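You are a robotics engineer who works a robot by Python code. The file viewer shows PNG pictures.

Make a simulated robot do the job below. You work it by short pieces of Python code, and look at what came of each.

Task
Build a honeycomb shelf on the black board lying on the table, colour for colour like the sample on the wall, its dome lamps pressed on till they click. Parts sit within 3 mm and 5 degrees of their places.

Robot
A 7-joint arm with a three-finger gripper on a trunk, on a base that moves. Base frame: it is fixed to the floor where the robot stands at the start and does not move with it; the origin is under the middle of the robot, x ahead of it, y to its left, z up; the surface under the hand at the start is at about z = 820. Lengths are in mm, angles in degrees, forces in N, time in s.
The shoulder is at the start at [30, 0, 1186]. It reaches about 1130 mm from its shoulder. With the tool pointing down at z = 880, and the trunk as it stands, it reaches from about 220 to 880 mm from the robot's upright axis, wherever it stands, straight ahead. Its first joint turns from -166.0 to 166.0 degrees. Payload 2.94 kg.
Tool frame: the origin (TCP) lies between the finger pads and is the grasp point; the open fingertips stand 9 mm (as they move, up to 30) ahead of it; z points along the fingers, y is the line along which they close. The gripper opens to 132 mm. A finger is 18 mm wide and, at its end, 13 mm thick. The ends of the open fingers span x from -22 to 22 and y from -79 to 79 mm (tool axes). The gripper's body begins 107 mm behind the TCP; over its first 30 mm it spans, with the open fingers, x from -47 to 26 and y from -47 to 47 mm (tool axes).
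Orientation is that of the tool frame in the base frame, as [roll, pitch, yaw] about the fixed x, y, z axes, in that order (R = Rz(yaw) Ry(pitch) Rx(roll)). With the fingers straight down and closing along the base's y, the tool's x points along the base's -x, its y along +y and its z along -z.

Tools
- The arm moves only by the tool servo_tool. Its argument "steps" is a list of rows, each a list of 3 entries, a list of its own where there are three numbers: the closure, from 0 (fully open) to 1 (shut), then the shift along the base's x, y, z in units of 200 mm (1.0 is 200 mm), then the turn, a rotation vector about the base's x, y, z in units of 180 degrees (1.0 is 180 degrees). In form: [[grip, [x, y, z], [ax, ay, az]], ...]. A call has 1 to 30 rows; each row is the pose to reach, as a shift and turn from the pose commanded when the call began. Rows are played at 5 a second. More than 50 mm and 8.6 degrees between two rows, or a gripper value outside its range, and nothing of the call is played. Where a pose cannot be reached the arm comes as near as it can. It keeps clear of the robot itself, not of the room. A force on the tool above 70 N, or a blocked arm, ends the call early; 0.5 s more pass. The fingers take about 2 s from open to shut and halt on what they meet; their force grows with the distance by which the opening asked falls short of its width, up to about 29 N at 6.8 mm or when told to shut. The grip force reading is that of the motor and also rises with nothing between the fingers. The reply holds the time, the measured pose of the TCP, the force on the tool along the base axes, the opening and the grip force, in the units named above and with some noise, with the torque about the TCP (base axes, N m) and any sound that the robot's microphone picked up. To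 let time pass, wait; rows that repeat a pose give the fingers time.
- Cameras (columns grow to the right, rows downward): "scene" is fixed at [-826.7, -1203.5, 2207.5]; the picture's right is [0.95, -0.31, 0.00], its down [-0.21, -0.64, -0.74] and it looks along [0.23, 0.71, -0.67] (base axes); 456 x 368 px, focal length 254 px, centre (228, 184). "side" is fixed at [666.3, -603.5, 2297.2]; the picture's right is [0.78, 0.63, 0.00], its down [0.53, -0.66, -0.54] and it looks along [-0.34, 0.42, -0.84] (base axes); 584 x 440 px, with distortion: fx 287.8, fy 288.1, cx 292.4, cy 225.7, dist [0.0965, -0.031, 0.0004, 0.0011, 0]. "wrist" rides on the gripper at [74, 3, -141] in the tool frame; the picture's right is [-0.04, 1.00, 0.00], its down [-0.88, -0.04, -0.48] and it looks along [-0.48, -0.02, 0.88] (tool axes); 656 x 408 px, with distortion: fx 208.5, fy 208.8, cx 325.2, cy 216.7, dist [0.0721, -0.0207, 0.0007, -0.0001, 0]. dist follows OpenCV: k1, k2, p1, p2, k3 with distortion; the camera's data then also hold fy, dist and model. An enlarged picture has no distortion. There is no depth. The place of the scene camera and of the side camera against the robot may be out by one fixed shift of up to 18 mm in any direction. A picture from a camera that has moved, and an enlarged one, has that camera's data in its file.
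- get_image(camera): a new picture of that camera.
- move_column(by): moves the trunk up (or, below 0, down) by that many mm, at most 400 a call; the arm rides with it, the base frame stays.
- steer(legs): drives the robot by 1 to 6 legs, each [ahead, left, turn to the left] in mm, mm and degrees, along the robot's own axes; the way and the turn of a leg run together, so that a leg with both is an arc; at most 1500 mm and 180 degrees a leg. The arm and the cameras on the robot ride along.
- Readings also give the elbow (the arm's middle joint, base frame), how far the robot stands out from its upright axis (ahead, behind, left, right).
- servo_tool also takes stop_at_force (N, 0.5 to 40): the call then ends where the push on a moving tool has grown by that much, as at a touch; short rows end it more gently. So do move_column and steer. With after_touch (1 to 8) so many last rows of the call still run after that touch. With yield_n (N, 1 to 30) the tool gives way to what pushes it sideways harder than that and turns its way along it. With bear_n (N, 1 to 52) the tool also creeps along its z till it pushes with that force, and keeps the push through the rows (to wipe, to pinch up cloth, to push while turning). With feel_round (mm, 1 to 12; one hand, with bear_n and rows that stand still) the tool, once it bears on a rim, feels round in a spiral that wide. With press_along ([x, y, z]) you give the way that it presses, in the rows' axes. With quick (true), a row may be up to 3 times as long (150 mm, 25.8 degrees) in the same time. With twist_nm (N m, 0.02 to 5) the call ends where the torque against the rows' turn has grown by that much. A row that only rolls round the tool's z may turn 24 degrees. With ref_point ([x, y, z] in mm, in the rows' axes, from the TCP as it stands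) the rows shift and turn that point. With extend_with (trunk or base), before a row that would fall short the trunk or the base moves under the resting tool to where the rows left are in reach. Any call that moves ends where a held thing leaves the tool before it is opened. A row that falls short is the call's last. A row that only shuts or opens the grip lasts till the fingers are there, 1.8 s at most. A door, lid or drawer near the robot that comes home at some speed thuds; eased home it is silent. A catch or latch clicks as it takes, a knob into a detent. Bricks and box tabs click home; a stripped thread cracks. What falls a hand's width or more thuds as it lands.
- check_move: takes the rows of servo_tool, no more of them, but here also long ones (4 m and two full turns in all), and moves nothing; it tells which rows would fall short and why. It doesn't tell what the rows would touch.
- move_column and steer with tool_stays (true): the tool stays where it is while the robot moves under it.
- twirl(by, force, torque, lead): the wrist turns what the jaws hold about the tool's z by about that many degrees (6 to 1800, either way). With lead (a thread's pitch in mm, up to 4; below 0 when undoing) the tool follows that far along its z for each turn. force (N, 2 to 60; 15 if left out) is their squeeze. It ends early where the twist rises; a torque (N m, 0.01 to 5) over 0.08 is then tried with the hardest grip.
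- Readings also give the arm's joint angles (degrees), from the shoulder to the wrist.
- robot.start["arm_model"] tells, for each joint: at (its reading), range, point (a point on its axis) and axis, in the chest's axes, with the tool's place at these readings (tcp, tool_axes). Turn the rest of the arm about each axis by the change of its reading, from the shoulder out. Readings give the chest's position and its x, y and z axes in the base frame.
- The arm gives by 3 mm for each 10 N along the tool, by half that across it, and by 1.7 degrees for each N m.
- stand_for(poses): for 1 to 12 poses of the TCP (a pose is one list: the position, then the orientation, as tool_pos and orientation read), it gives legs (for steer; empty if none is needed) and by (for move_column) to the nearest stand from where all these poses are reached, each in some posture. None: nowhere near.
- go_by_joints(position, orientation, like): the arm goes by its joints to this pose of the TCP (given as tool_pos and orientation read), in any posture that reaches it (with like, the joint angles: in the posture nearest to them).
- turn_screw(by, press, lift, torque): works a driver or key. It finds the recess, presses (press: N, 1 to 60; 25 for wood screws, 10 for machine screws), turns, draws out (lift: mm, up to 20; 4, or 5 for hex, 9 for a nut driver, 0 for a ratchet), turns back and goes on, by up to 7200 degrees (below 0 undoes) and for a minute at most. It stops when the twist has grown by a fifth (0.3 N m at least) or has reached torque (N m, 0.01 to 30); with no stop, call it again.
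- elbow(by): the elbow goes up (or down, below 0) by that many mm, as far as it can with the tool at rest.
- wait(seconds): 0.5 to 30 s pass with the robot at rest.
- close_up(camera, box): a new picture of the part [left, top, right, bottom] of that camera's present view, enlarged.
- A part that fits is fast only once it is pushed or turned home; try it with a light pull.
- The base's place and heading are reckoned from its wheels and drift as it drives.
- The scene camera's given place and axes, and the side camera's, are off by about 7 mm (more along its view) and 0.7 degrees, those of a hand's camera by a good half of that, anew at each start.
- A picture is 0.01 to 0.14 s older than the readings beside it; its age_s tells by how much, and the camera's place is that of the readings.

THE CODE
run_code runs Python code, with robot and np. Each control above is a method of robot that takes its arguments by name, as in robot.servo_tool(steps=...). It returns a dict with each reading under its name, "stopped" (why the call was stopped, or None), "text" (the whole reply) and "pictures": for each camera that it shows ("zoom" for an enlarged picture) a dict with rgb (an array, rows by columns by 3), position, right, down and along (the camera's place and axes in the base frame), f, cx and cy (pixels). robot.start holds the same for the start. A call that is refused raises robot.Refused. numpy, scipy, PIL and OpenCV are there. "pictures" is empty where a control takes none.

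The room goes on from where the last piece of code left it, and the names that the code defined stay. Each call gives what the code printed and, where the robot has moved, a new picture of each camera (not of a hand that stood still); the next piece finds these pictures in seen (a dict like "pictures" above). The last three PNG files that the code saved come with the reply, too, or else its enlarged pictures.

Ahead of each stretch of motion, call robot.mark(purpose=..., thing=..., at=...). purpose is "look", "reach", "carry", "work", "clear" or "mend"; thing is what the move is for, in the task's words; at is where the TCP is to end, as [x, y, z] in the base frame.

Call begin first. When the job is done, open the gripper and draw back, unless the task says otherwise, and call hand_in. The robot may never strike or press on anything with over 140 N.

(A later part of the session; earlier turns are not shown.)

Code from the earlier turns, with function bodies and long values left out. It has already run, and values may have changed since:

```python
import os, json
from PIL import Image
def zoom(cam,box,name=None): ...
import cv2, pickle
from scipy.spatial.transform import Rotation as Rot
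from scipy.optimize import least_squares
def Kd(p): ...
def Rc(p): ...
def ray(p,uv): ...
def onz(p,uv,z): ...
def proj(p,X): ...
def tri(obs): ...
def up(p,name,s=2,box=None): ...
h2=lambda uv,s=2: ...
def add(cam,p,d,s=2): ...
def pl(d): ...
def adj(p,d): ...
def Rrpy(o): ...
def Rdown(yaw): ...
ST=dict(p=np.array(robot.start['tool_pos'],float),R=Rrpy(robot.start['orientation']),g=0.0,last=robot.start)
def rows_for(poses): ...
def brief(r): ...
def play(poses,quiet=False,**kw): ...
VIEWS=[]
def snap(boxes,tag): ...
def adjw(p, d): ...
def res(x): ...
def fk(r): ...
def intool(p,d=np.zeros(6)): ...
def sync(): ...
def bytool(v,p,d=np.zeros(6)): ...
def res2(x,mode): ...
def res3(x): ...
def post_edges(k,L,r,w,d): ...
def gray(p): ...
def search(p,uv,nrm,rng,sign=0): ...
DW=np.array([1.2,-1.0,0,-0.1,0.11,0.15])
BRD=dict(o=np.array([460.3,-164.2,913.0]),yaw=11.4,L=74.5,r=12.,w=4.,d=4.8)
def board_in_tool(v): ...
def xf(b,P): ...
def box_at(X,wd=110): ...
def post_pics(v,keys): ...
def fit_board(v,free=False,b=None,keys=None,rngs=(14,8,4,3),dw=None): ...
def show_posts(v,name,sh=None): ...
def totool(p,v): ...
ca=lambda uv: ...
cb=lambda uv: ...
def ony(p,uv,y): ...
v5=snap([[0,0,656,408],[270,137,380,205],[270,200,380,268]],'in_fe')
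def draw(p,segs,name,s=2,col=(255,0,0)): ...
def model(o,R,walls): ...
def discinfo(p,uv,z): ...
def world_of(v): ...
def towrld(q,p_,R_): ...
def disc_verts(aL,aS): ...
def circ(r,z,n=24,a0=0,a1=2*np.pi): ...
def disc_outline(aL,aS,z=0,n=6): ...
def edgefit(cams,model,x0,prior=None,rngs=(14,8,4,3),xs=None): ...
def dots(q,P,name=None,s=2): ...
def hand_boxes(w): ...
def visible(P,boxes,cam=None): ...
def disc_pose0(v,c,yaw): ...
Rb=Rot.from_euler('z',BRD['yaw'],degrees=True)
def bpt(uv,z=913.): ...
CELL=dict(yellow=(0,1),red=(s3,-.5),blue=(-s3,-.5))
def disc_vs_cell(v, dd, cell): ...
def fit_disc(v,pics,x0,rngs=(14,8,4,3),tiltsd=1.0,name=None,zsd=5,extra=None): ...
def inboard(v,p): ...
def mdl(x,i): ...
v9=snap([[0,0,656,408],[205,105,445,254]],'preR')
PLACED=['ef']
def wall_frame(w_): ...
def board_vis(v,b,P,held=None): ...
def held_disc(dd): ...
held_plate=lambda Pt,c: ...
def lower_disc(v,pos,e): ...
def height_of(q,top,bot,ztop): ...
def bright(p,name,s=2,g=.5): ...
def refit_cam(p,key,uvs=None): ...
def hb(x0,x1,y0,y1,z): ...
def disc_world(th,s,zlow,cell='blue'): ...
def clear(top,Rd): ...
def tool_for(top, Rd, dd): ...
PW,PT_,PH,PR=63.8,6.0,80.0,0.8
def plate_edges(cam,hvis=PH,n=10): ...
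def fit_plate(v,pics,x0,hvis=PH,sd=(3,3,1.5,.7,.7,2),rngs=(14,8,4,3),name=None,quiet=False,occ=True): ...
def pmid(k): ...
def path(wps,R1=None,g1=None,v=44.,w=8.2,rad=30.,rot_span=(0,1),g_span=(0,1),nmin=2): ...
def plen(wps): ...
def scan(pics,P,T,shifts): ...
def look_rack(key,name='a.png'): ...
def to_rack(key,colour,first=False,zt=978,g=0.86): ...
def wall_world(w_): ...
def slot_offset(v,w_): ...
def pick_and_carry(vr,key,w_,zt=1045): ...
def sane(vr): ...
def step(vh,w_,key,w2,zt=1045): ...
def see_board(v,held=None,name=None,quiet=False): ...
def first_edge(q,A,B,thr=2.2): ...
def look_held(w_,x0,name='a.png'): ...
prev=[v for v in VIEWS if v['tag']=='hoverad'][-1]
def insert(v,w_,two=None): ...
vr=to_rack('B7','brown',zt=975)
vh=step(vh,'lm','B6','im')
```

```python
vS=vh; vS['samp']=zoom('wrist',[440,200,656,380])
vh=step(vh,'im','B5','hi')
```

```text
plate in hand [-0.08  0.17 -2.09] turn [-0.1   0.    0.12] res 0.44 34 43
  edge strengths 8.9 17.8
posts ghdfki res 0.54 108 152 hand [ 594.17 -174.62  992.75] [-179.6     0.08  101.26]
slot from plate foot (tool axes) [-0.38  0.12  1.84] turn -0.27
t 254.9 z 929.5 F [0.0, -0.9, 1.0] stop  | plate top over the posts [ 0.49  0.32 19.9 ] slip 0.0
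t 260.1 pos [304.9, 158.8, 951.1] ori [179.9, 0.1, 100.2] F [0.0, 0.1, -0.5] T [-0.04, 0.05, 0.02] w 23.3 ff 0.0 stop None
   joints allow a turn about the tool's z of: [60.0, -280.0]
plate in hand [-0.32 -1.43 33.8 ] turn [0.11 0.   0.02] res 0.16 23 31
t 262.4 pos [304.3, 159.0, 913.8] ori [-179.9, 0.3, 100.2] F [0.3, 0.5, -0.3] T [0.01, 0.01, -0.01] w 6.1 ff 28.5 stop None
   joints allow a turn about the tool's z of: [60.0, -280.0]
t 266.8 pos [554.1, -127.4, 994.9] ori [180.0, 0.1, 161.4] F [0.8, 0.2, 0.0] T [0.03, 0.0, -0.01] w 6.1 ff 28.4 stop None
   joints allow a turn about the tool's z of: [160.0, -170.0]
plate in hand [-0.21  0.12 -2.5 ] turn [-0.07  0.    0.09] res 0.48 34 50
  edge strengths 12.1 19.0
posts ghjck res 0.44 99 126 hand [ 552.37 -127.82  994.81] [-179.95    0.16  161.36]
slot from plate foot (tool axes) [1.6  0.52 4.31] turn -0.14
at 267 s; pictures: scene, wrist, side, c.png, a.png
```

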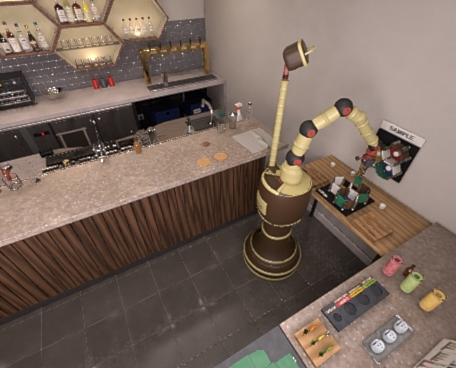

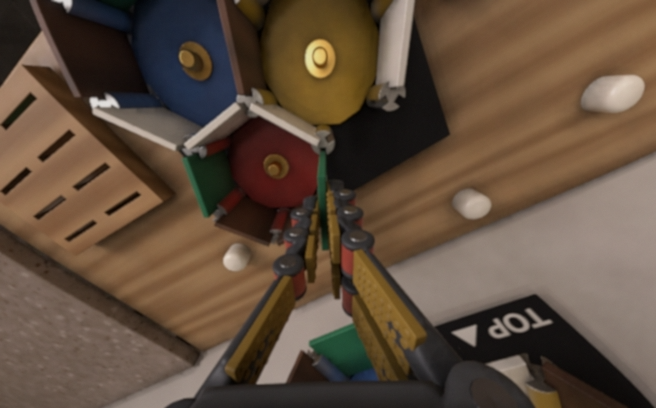

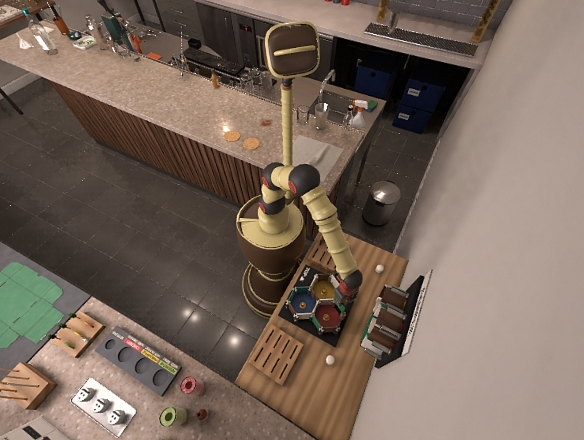

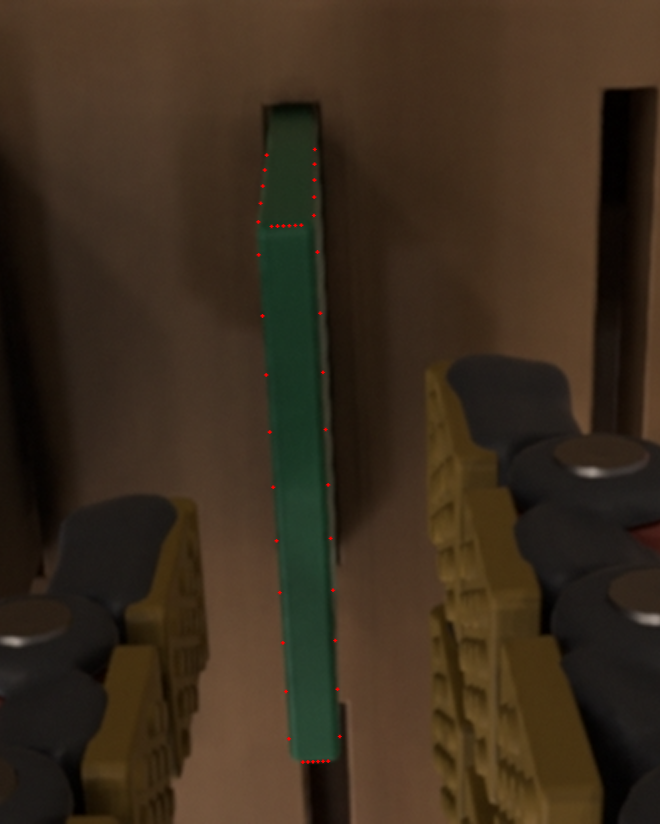

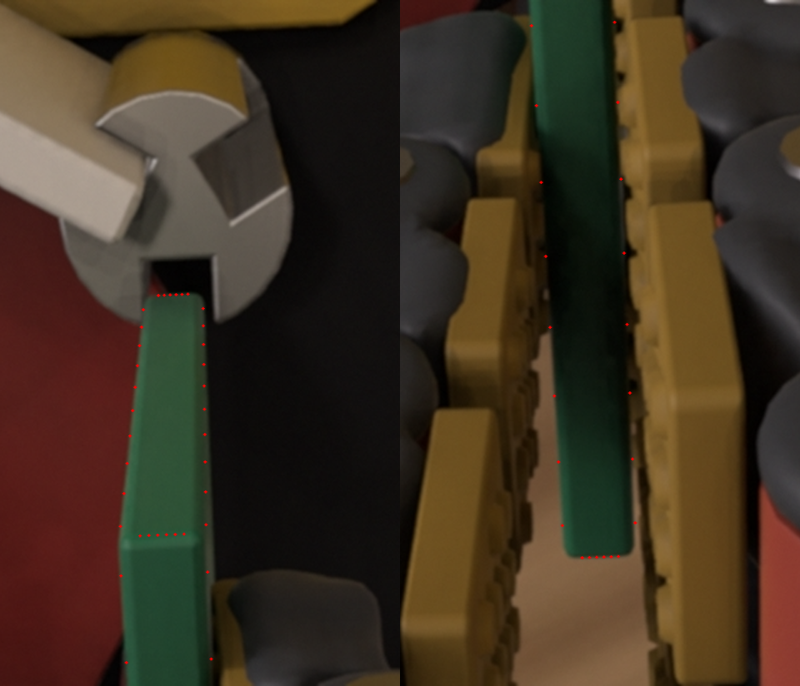

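```python
vL1=vh; vL1['lamps']=[zoom('wrist',b) for b in([180,223,290,291],[417,169,527,237],[546,60,656,128])]
vh=step(vh,'hi','B4','ch')
```

```text
plate in hand [-0.14  0.15 -2.58] turn [-0.05  0.    0.09] res 0.25 35 49
  edge strengths 13.7 19.0
posts ghjck res 0.36 87 116 hand [ 550.9  -126.22  992.83] [-179.97   -0.05  161.84]
slot from plate foot (tool axes) [-0.67 -0.56  2.41] turn 0.35
t 272.4 z 930.5 F [0.5, -0.3, 0.0] stop stopped in row 20: | plate top over the posts [ 0.53  0.06 20.28] slip 0.0
t 277.4 pos [261.0, 151.1, 952.6] ori [-179.8, 0.3, 100.1] F [1.2, 0.2, -0.7] T [-0.03, 0.0, -0.01] w 24.2 ff 0.1 stop None
   joints allow a turn about the tool's z of: [60.0, -280.0]
plate in hand [-0.66  0.84 36.3 ] turn [0.09 0.03 0.37] res 0.22 29 32
t 279.5 pos [262.5, 151.2, 913.9] ori [-179.8, 0.4, 100.1] F [-0.1, 0.6, -0.4] T [-0.01, 0.04, -0.01] w 6.0 ff 28.3 stop None
   joints allow a turn about the tool's z of: [60.0, -280.0]
t 283.3 pos [509.2, -78.4, 996.4] ori [-179.9, 0.0, 101.6] F [-0.5, -0.2, -0.5] T [-0.03, 0.0, 0.02] w 6.0 ff 28.7 stop None
   joints allow a turn about the tool's z of: [100.0, -240.0]
plate in hand [ 1.12  0.29 -4.28] turn [ 0.01 -0.    0.11] res 0.52 32 45
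  edge strengths 4.2 6.8
posts cabef res 0.31 114 132 hand [508.71 -80.35 997.02] [179.99  -0.05 101.72]
slot from plate foot (tool axes) [0.67 0.21 8.3 ] turn 0.21
at 283 s; pictures: scene, wrist, side, c.png, a.png
```

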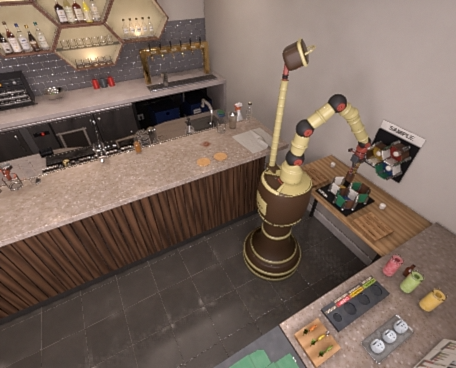

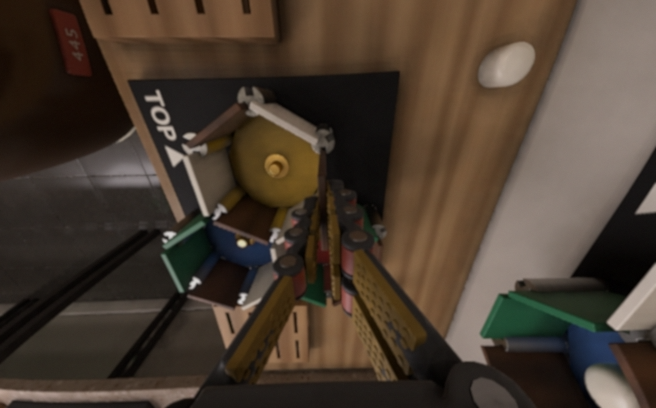

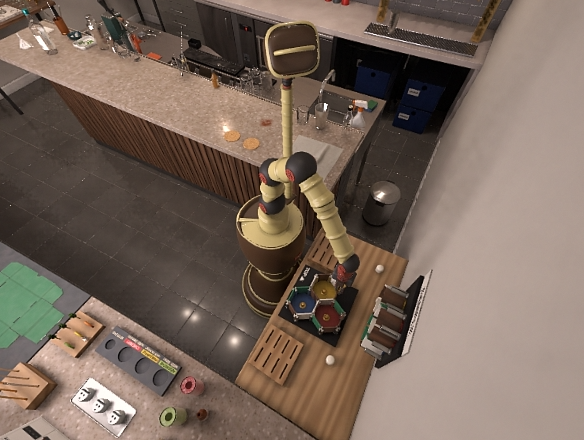

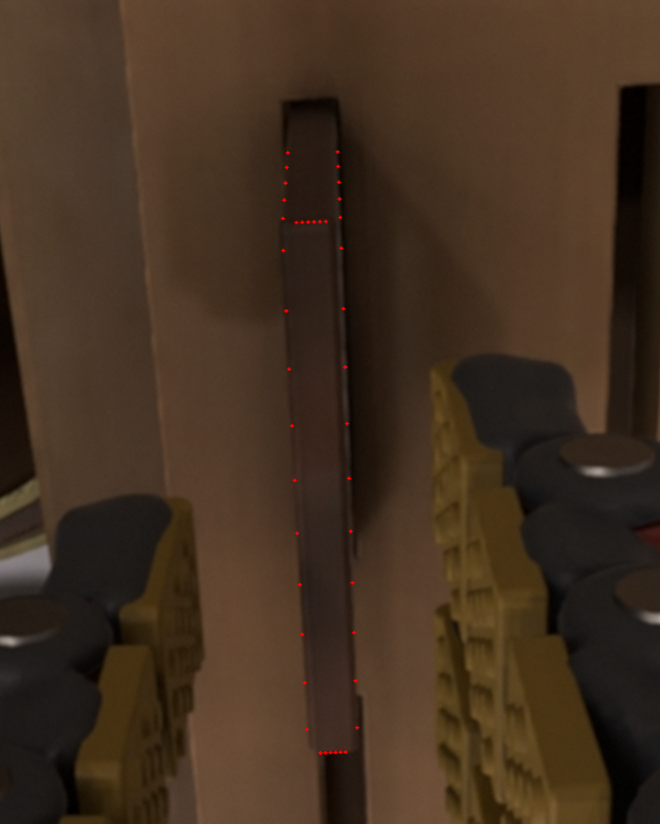

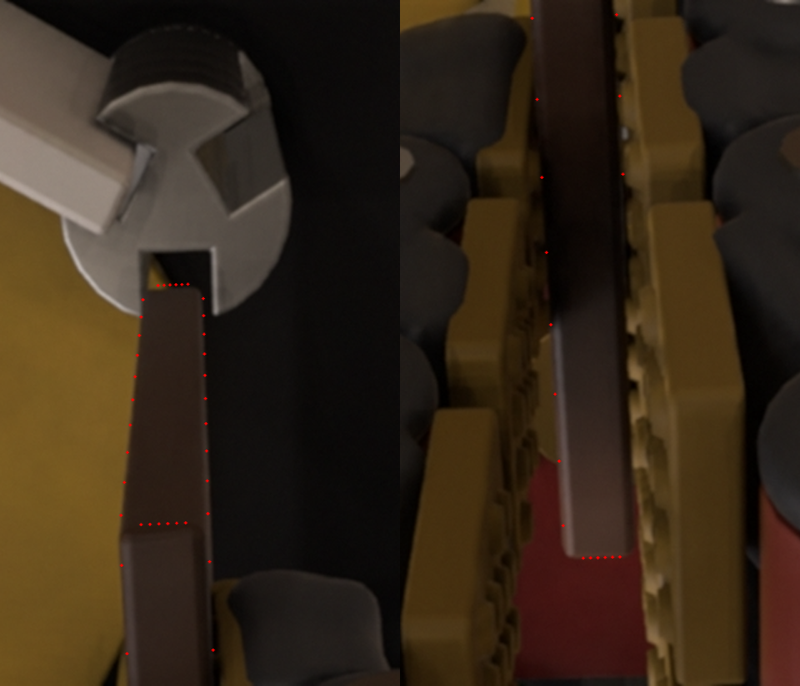

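```python
vL2=vh; vL2['lamp']=zoom('wrist',[452,30,562,98]); vh['d'][0]+=.35
u,ok=insert(vh,'ch',two=True); print(ok)
up(vS['samp'],'a.png',2); Image.fromarray(np.hstack([p['rgb'][:,130:530] for p in vL1['lamps']]+[vL2['lamp']['rgb'][:,130:530]])).save('b.png'); up(v9['lamp'],'c.png',2)
```

```text
plate in hand [ 0.71  0.29 -3.76] turn [0.05 0.   0.11] res 0.19 33 45
  edge strengths 6.9 6.8
posts cabef res 0.33 96 123 hand [508.9  -79.06 990.45] [-179.98   -0.02  101.72]
slot from plate foot (tool axes) [-0.09 -0.14  1.21] turn 0.21
t 288.8 z 930.2 F [-0.7, 0.1, 2.2] stop stopped in row 20: | plate top over the posts [ 0.17  1.2  21.16] slip 0.2
True
at 289 s; pictures: scene, wrist, side, a.png, b.png, c.png
```

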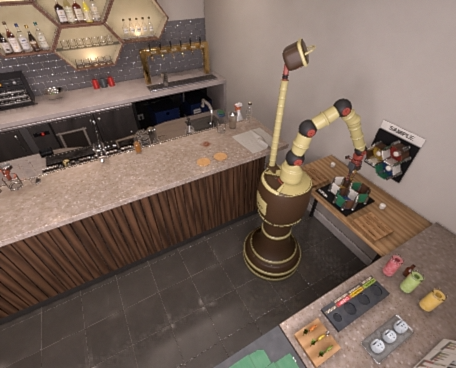

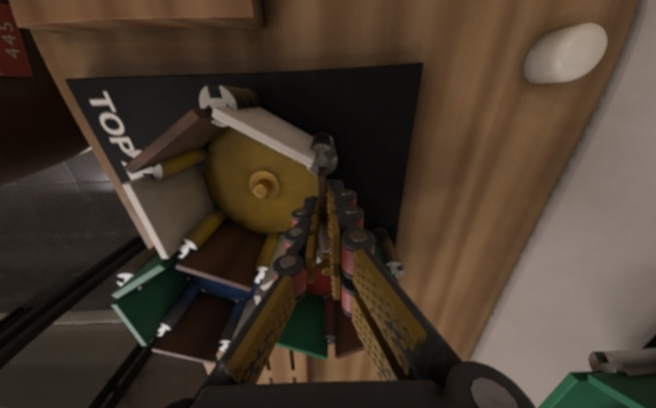

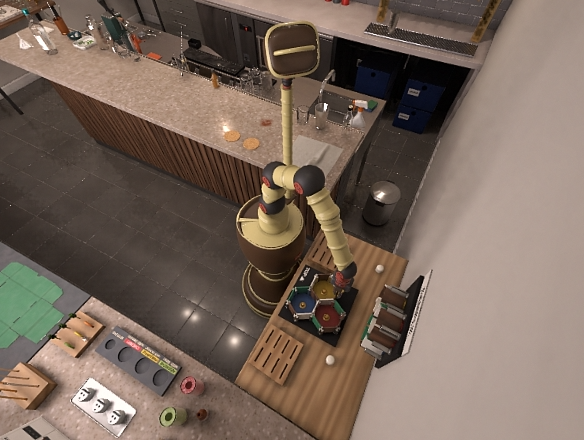

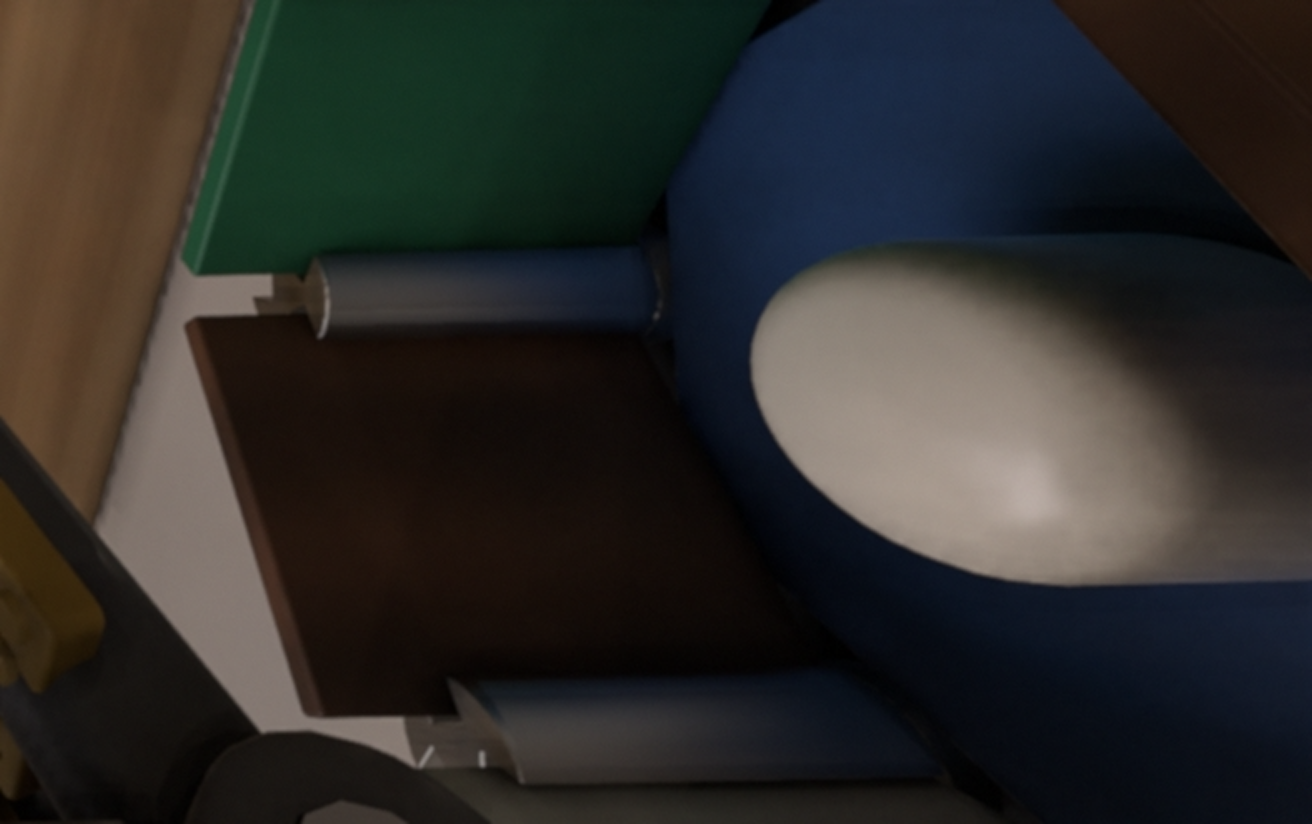

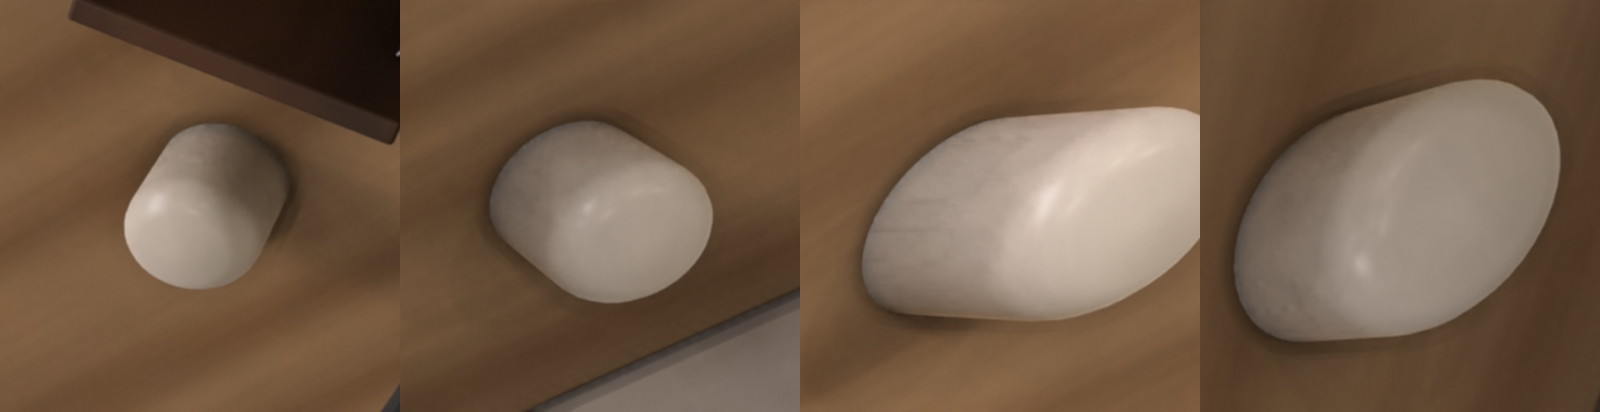

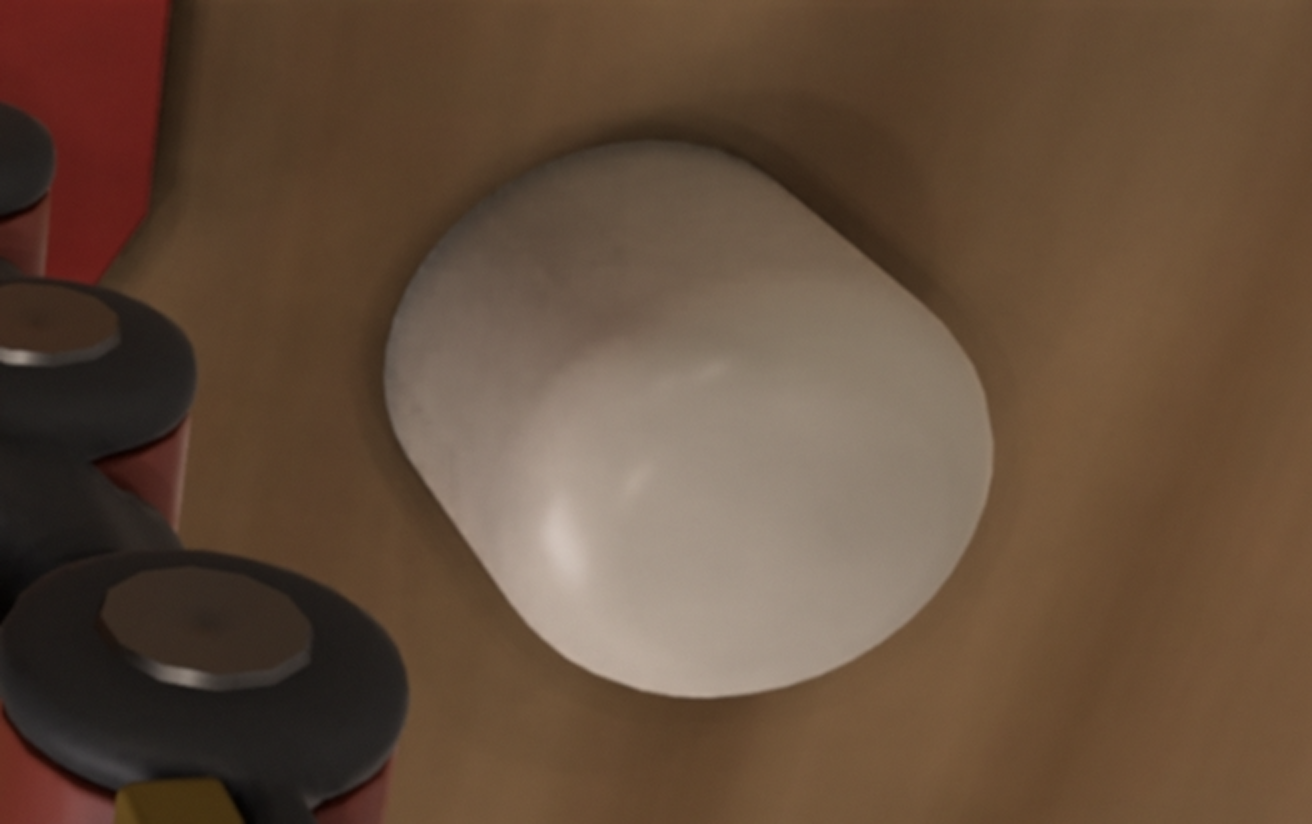

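```python
from scipy.spatial import ConvexHull
def lamp_pts(R,h1,h2,pw=2.,n=72):
    th=np.linspace(0,2*np.pi,n,endpoint=False); a=np.linspace(0,np.pi/2,16)
    prof=[(R,0)]+[(R*np.cos(t)**(2/pw) if t<1.57 else 0,h1+h2*np.sin(t)**(2/pw)) for t in a]
    return np.concatenate([np.c_[r*np.cos(th),r*np.sin(th),0*th+z] for r,z in prof])
def silfit(cams,model,x0,prior,rngs=(20,10,5,3),vis=None):
    x=np.array(x0,float)
    for rng in rngs:
        M=[]
        for i,q in enumerate(cams):
            P=model(x,i); uv=proj(q,P); hv=ConvexHull(uv).vertices; H=uv[hv]; H=np.r_[H,H[:1]]; H3=P[np.r_[hv,hv[:1]]]; S=np.r_[0,np.cumsum(np.linalg.norm(np.diff(H,axis=0),axis=1))]
            s_=np.linspace(0,S[-1],70,endpoint=False); at=lambda s:np.c_[np.interp(s%S[-1],S,H[:,0]),np.interp(s%S[-1],S,H[:,1])]
            e=at(s_); t=at(s_+3)-at(s_-3); t/=np.linalg.norm(t,axis=1,keepdims=True); n=np.c_[t[:,1],-t[:,0]]; n*=np.sign(((e-H.mean(0))*n).sum(1))[:,None]
            d,ok=search(q,e,n,rng)
            if vis: ok&=vis(np.c_[[np.interp(s_,S,H3[:,k]) for k in range(3)]].T,i)
            M.append(((e+d[:,None]*n)[ok],n[ok],e[ok]))
        def f(z): return np.concatenate([(proj(q,model(z,i))@M[i][1].T).max(0)-(M[i][0]*M[i][1]).sum(1) for i,q in enumerate(cams)])
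        fs=max(rng/5,.5)
        def g(z):
            r=f(z); return np.r_[np.sign(r)*fs*np.sqrt(np.log1p((r/fs)**2)),prior(z)]
        x=least_squares(g,x,diff_step=None,x_scale=1.).x
    r=f(x); return x,float(np.median(np.abs(r))),int((np.abs(r)<1).sum()),len(r),M
def wcam(v,p): return towrld(intool(p,DW),*world_of(v))
cams=[wcam(vL1,p) for p in vL1['lamps']]+[wcam(vL2,vL2['lamp']),towrld(intool(v9['lamp'],DW),np.array([491.5,215.5,890.3]),v9['R']),wcam(v5,v5['lamp'])]
idx=[0,1,2,1,2,0]
c0=[onz(cams[0],(335,205),848)[0],onz(cams[1],(330,212),848)[0],onz(cams[2],(365,213),848)[0]]; print(c0)
def mdl(x,i):
    k=idx[i]; return lamp_pts(*x[7:11])+np.r_[x[2*k:2*k+2],x[6]]+(np.r_[x[11:13],0] if i==4 else 0)
xl,e,n1,n,M=silfit(cams[:5],mdl,np.r_[c0[0][:2],c0[1][:2],c0[2][:2],830.5,19.5,26,10,2.3,0,0],lambda x:np.r_[(x[6]-830.5)/.5,x[11:13]/2],rngs=(30,20,10,5,3)); print(xl,e,n1,n)
ims=[]
for i in range(5):
    im=cams[i]['rgb'].copy()
    for p_ in M[i][2]: cv2.circle(im,(int(p_[0]*16),int(p_[1]*16)),16,(255,0,0),-1,cv2.LINE_AA,4)
    ims.append(im[:,150:510])
Image.fromarray(np.hstack(ims[:4])).save('a.png'); Image.fromarray(ims[4]).save('b.png')
for k in range(3): print(k,Rb.inv().apply(np.r_[xl[2*k:2*k+2],0]))
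```

```text
[array([ 648.13, -325.93,  848.  ]), array([687.08,  53.41, 848.  ]), array([597.69, 205.46, 848.  ])]
[ 651.22 -328.78  690.81   55.78  600.53  210.15  829.41   19.     22.17   11.96    3.07   -0.21    2.1 ] 0.2843505194742306 267 331
0 [ 573.39 -451.01    0.  ]
1 [688.2  -81.87   0.  ]
2 [630.22  87.31   0.  ]
at 289 s; pictures: a.png, b.png
```

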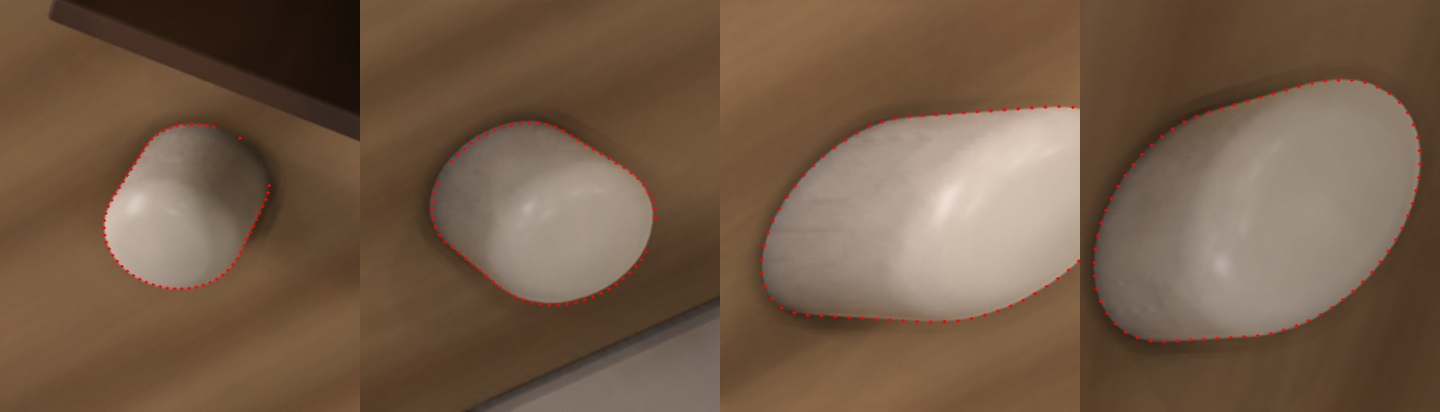

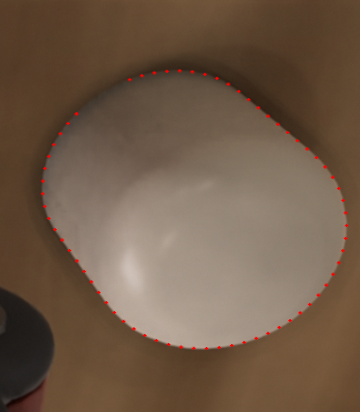

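```python
LAMP=dict(R=19.,h1=22.17,h2=11.96,pw=3.07); LP=lamp_pts(19.,22.17,11.96,3.07)
LPOS=[np.r_[xl[2*k:2*k+2],830.3] for k in range(3)]
def fit_lamp(v,pic,base,Rl,sd=(3,3,.5,.01,.01),name=None,rngs=(25,12,5,3)):
    """base: lamp's foot centre in the tool frame; Rl: lamp axes in the tool frame"""
    q=intool(pic,DW); h=v['w']/2; bx=[((-11,11),(-h-27,-h+1),(-62,21)),((-24,24),(h-1,h+27),(-62,21))]
    def pose(x): return base+Rl.apply(x[:3]),Rl*Rot.from_rotvec(np.radians([x[3],x[4],0]))
    def mdl(x,i): b_,R_=pose(x); return R_.apply(LP)+b_
    x,e,n1,n,M=silfit([q],mdl,np.zeros(5),lambda x:x/np.array(sd)*.7,rngs=rngs,vis=lambda P,i:visible(P,bx))
    b_,R_=pose(x); print('lamp foot in hand',b_,'tilt',x[3:],'res %.2f'%e,n1,n)
    im=cv2.resize(q['rgb'],None,fx=2,fy=2,interpolation=cv2.INTER_CUBIC)
    for p_ in (M[0][2]+.5)*2-.5: cv2.circle(im,(int(p_[0]*16),int(p_[1]*16)),20,(255,0,0),-1,cv2.LINE_AA,4)
    v['lim']=im
    if name: Image.fromarray(im).save(name)
    v['lq']=(e,n1,n); return b_,R_
def look_lamp(k):
    v=snap([[0,0,656,408],[260,148,390,229]],'preL%d'%k)
    v['l']=fit_lamp(v,v['pics'][1],ST['R'].inv().apply(LPOS[k]-ST['p']),ST['R'].inv(),name='a.png'); return v
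pc=ST['p'].copy(); robot.mark(purpose='clear',thing='brown wall plate',at=[pc[0],pc[1],972])
play([(pc,ST['R'],0.86)],quiet=True)
c=LPOS[2]; robot.mark(purpose='reach',thing='dome lamp',at=[c[0],c[1],855])
wps=[[pc[0],pc[1],975],[c[0],c[1],965],[c[0],c[1],896]]; L=plen(wps)
r=play(path(wps,Rdown(101.4),0.58,rad=[22,40],g_span=(L[0]/L.sum(),.85)))
vl=look_lamp(2)
```

```text
t 292.6 pos [601.6, 212.9, 893.8] ori [-180.0, 0.0, 101.5] F [0.2, 0.9, -0.9] T [0.0, 0.01, -0.01] w 55.1 ff 0.1 stop None
   joints allow a turn about the tool's z of: [70.0, -270.0]
lamp foot in hand [ 2.54  0.07 65.12] tilt [-0.  0.] res 0.24 70 70
at 293 s; pictures: scene, wrist, side, a.png
```

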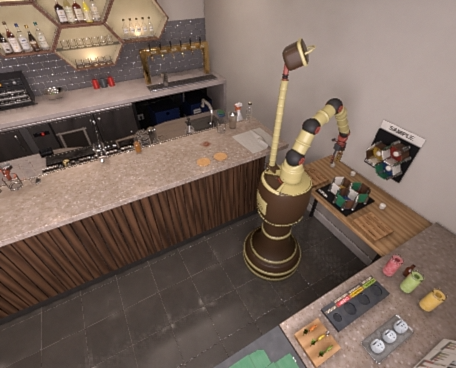

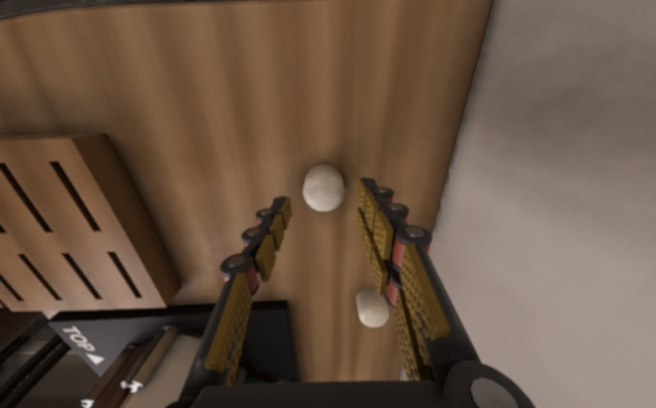

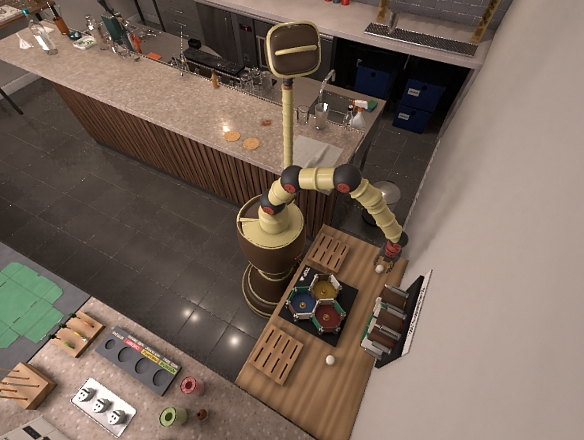

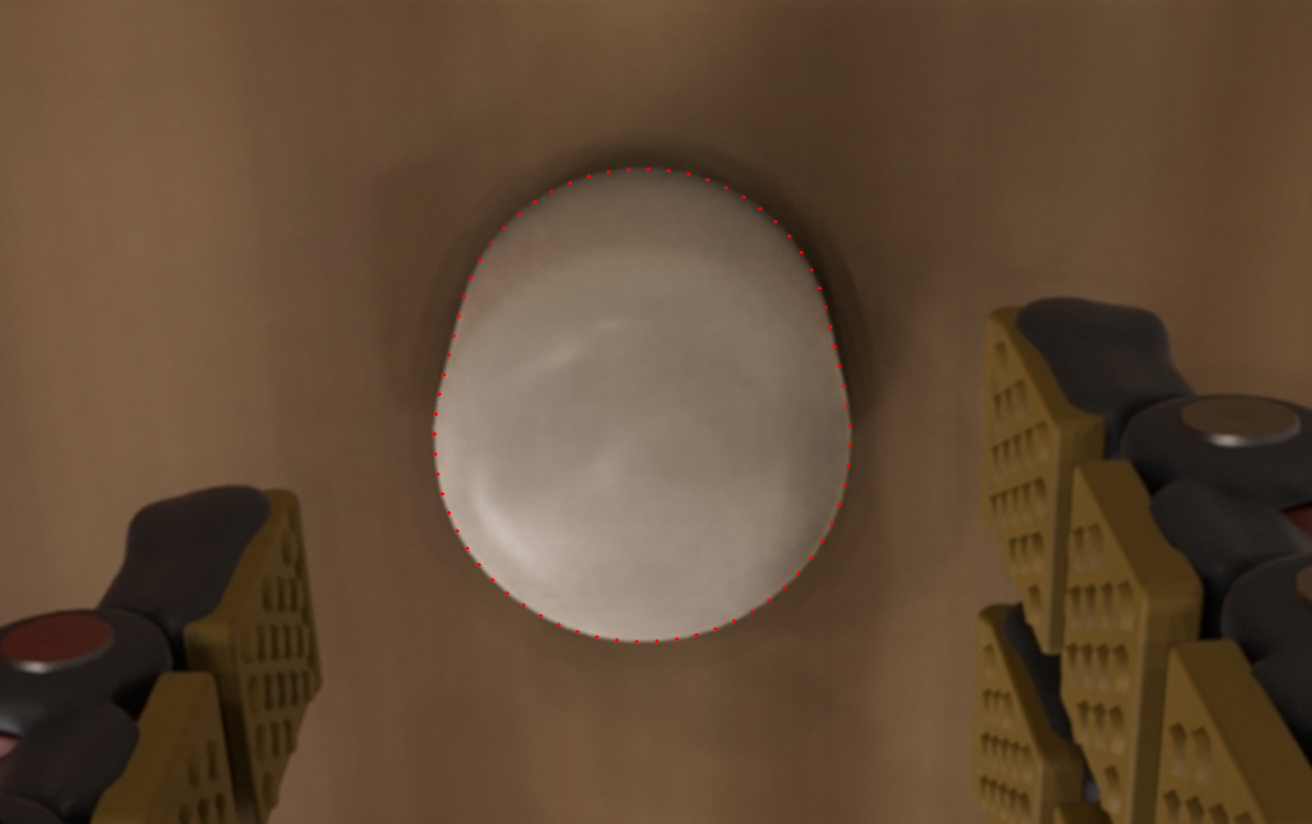

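```python
PEG=dict(yellow=(1.0,.5),red=(-.5,-.1),blue=(-1.2,-.1))
def peg_world(cell,z): return bpt(CELL[cell],z)+Rb.apply(np.r_[PEG[cell],0])
def fit_peg(v,pic,cell,lb,lR):
    q=intool(pic,DW); Rbt=Rot.from_rotvec(v['b'][3:]); bx=hand_boxes(v['w']); c0=np.r_[np.array(CELL[cell])*BRD['L']+PEG[cell],-61+3.8]; P0,T0=circ(15.9,0,72); c=q['position']
    def free(P):
        ok=visible(P,bx); Pl=lR.inv().apply(P-lb); cl=lR.inv().apply(c-lb)
        for z in(0,10,24):
            t=(z-cl[2])/(Pl[:,2]-cl[2]); Q=cl+(Pl-cl)*t[:,None]; ok&=np.hypot(Q[:,0],Q[:,1])>20.2
        return ok
    def mdl(x,i):
        P=xf(v['b'],P0+c0+np.r_[x,0]); return P,Rbt.apply(T0),free(P)
    x,e,n1,n=edgefit([q],mdl,[0,0],prior=lambda x:x/1.5*.7,rngs=(8,4,3)); print('peg against the cell',np.array(PEG[cell])+x,'res %.2f'%e,n1,n)
    P,T,mk=mdl(x,0)
    for p_ in (proj(q,P[mk])+.5)*2-.5: cv2.circle(v['lim'],(int(p_[0]*16),int(p_[1]*16)),20,(0,255,0),-1,cv2.LINE_AA,4)
    return xf(v['b'],c0+np.r_[x,20-3.8])
def carry_lamp(vl,cell,via=None,Rto=None):
    lb,lR=vl['l']; R1=ST['R']; want=np.array([-.4,.4,0])+lR.apply([0,0,-25]); tgt=ST['p']+R1.apply(lb-want)
    r=play(path([tgt+R1.apply(lR.apply([0,0,22])),tgt],R1,0.64,v=16,rad=8)+[(tgt,R1,1.0)])
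    assert 33<r['gripper_width']<40 and r['finger_force']>15
    Rto=R1 if Rto is None else Rto; h=peg_world(cell,900)-Rto.apply(want)
    robot.mark(purpose='carry',thing='dome lamp',at=(h-[0,0,44]).tolist())
    wps=([tgt+[0,0,128]] if via is None else via(tgt))+[[h[0],h[1],983],h]; L=plen(wps)
    r=play(path(wps,Rto,1.0,rad=[55]*(len(wps)-2)+[20],rot_span=(.3,.85)))
    v=snap([[0,0,656,408],[255,148,395,235]],'hoverL'+cell); lb,lR=v['l']=fit_lamp(v,v['pics'][1],want,lR,sd=(1.5,1,.5,.5,.5),rngs=(12,5,3))
    see_board(v,lambda Pt,c:visible(Pt,[((-20,20),(-20,20),(-10,26))])); v['peg']=fit_peg(v,v['pics'][1],cell,lb,lR); Image.fromarray(v['lim']).save('a.png')
    v['d']=world_of(v)[1].apply(v['peg']-lb); print('peg top from lamp foot (base axes)',v['d']); return v
vh=carry_lamp(vl,'yellow')
```

```text
t 294.7 pos [601.6, 215.2, 854.2] ori [179.9, 0.1, 101.5] F [0.4, 0.0, -0.3] T [-0.02, 0.01, 0.0] w 37.5 ff 29.6 stop None
   joints allow a turn about the tool's z of: [70.0, -270.0]
t 298.4 pos [445.5, -89.6, 924.8] ori [179.9, 0.0, 101.5] F [-1.3, -0.8, 0.4] T [-0.02, -0.01, -0.02] w 37.5 ff 29.1 stop None
   joints allow a turn about the tool's z of: [100.0, -230.0]
lamp foot in hand [-1.26  0.66 25.08] tilt [ 0.14 -0.05] res 0.13 36 37
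posts cabei res 0.41 109 131 hand [444.98 -90.6  924.06] [179.8   -0.07 101.52]
peg against the cell [ 1.07 -0.24] res 0.28 37 37
peg top from lamp foot (base axes) [  0.71   0.46 -26.99]
at 298 s; pictures: scene, wrist, side, a.png
```

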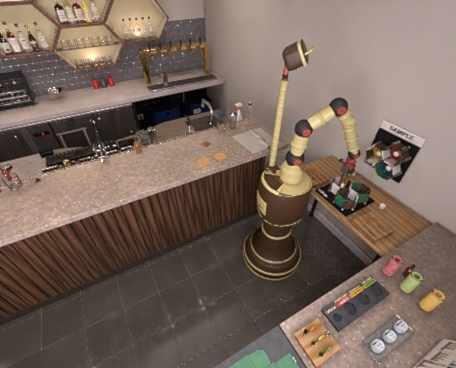

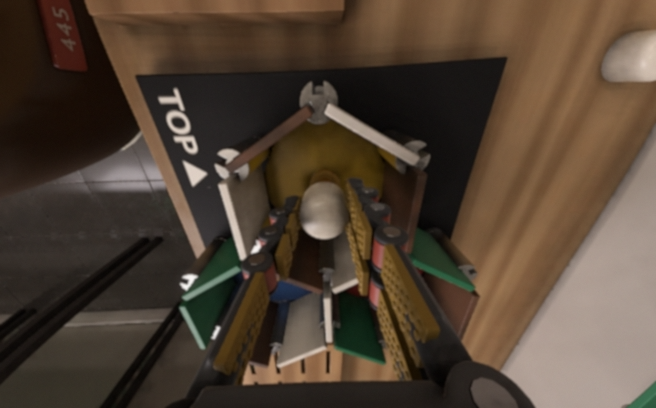

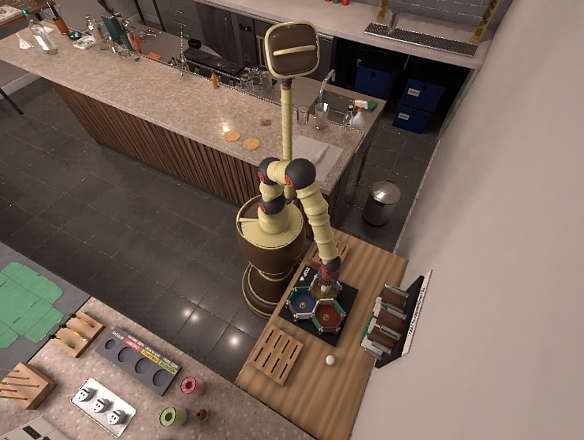

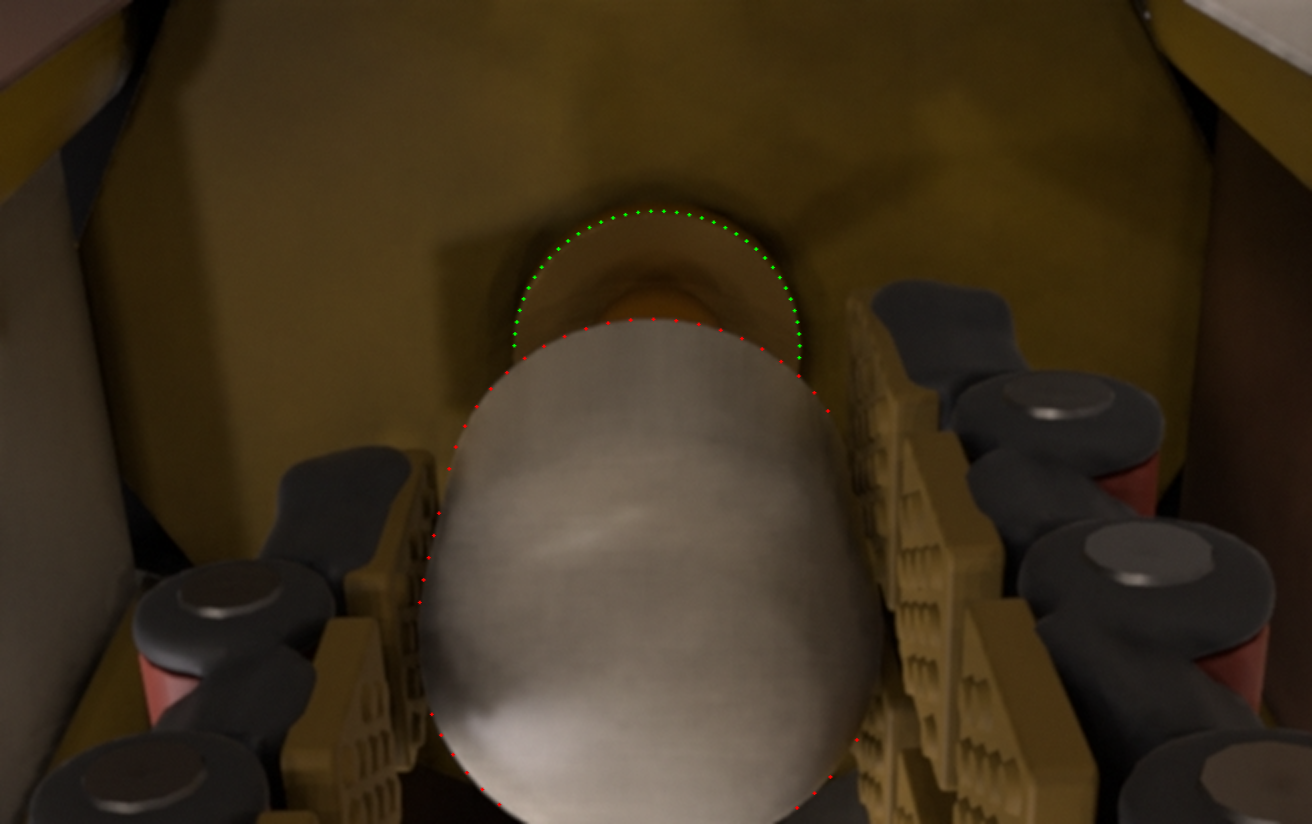

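```python
ST['p']=world_of(vh)[0]; d=vh['d']; p0=ST['p']+[d[0],d[1],0]; g=-d[2]; R1=ST['R']; zpeg=p0[2]-g
ds=list(np.linspace(3,g-3,6))+[g-.5,g+1.5,g+3.5,g+6,g+8.5,g+10.5,g+12.5,g+14,g+15.5,g+17,g+18.5,g+20]
r=play([(p0-[0,0,x],R1,1.0) for x in ds],stop_at_force=8); ST['p']=np.r_[p0[:2],r['tool_pos'][2]]; ST['R']=R1
def depth(tag,vh):
    u=snap([[0,0,656,408],[255,160,395,247]],tag); lb,lR=fit_lamp(u,u['pics'][1],*vh['l'],sd=(1,1,2,.5,.5),rngs=(12,5,3),name='a.png'); see_board(u,lambda Pt,c:visible(Pt,[((-20,20),(-20,20),(-10,26))]))
    p_,R_=world_of(u); f=p_+R_.apply(lb); print('lamp foot',f,'over the disc %.1f'%(f[2]-852)); u['l']=(lb,lR); return u
u=depth('onY',vh); print(zpeg-r['tool_pos'][2])
```

```text
t 302.3 pos [445.6, -88.8, 882.3] ori [-179.9, 0.1, 101.4] F [-4.2, -0.3, 2.8] T [-0.05, 0.09, -0.02] w 37.5 ff 28.8 stop stopped in row 17: the force on the tool changed by as much as was asked; the commanded pose now lies on the row's line, as far along as the tool got
   joints allow a turn about the tool's z of: [100.0, -240.0] | heard: snap | stopped in row 17: the force on the tool changed by as much as was asked; the commanded pose now lies on the row's line, as far along as the tool got
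lamp foot in hand [-1.32  0.63 25.2 ] tilt [-0.01  0.08] res 0.12 48 48
posts cab res 0.62 50 74 hand [445.71 -89.82 882.58] [-179.88   -0.07  101.43]
lamp foot [446.53 -90.97 857.38] over the disc 5.4
14.777425730052414
at 302 s; pictures: scene, wrist, side, a.png
```

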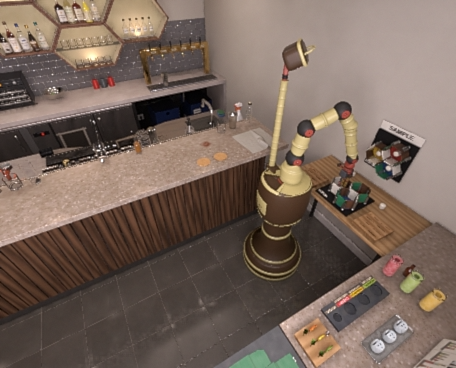

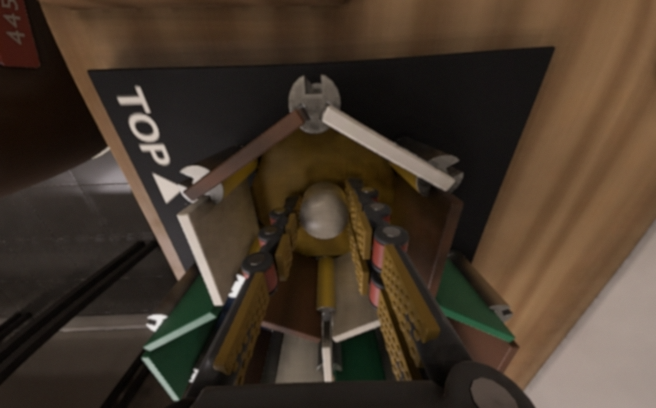

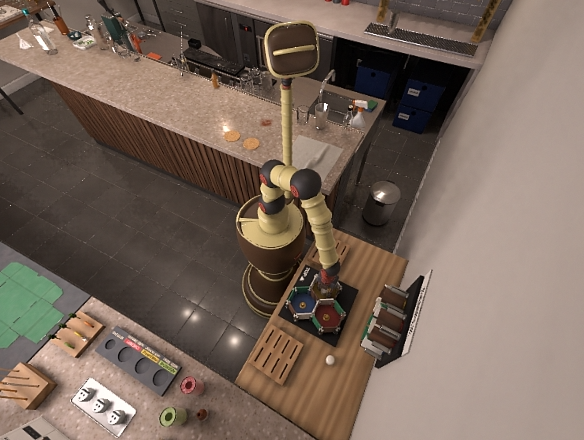

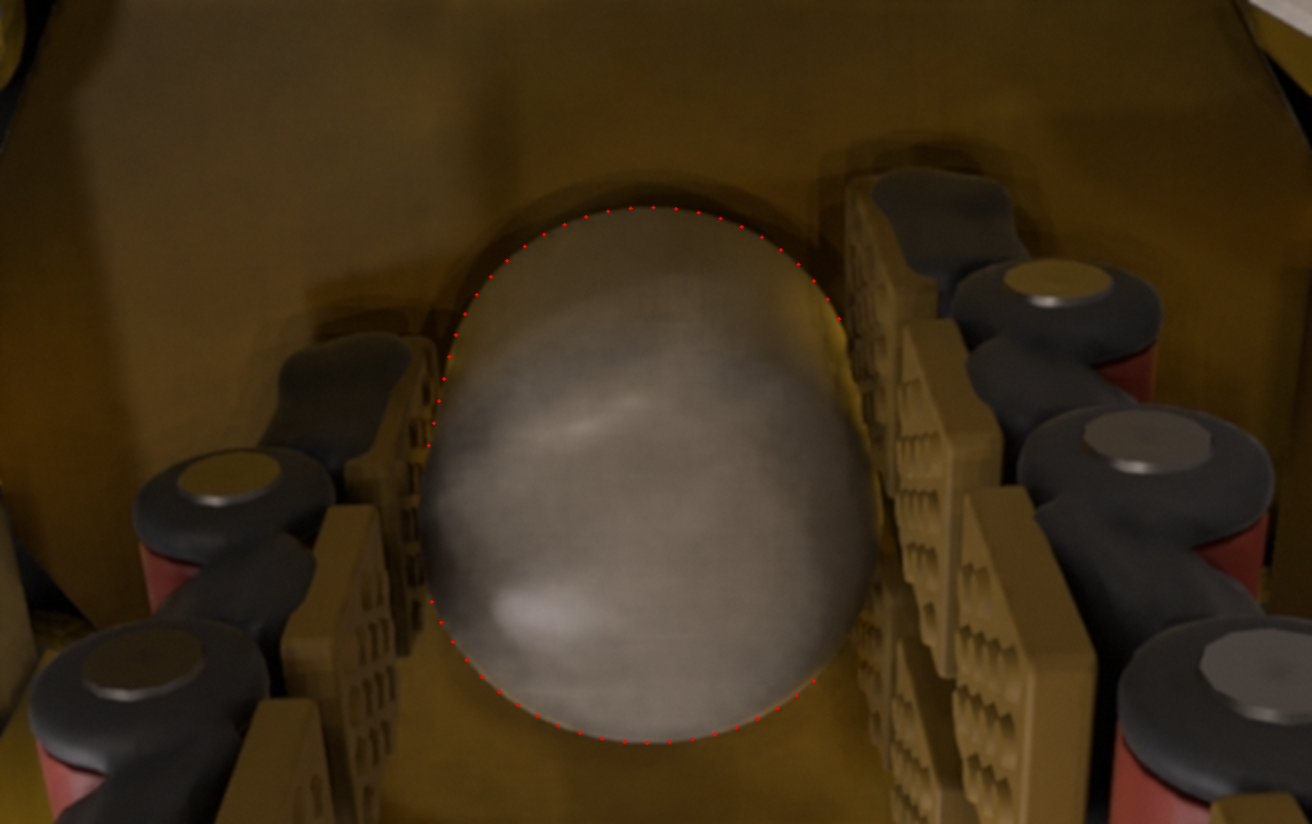

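```python
robot.mark(purpose='work',thing='dome lamp',at=(ST['p']+[0,0,3]).tolist())
pd=ST['p'].copy(); lat=np.array([-.5,0,0])
ua=snap([[215,95,435,232]],'beforepull')
r=play([(pd+lat+[0,0,1.8],ST['R'],1.0)]+[(pd+lat+[0,0,3.4],ST['R'],1.0)]*4)
ub=snap([[215,95,435,232]],'pull'); u2=depth('pullY',vh)
Image.fromarray(np.vstack([ua['pics'][0]['rgb'],ub['pics'][0]['rgb']])).save('b.png')
def disc_in_hand(v,ref):
    x0=np.r_[ref[0]+[0,0,4.5],(ST['R'].inv()*Rb).as_rotvec()]
    return fit_disc(v,v['pics'],x0,rngs=(8,4,3),extra=lambda P:(P[:,0]>20)&(P[:,0]<50))
```

```text
t 303.4 pos [446.5, -88.3, 883.0] ori [-179.8, 0.0, 101.4] F [-2.1, -1.2, -3.9] T [-0.05, 0.15, 0.01] w 37.0 ff 28.7 stop None
   mean force: [-2.49, -0.81, -4.38] | joints allow a turn about the tool's z of: [100.0, -240.0]
lamp foot in hand [-1.34  0.65 25.24] tilt [-0.    0.03] res 0.12 47 47
posts cab res 0.54 55 74 hand [445.75 -89.89 884.91] [-179.83   -0.06  101.42]
lamp foot [446.57 -91.06 859.67] over the disc 7.7
at 303 s; pictures: scene, wrist, side, a.png, b.png
```

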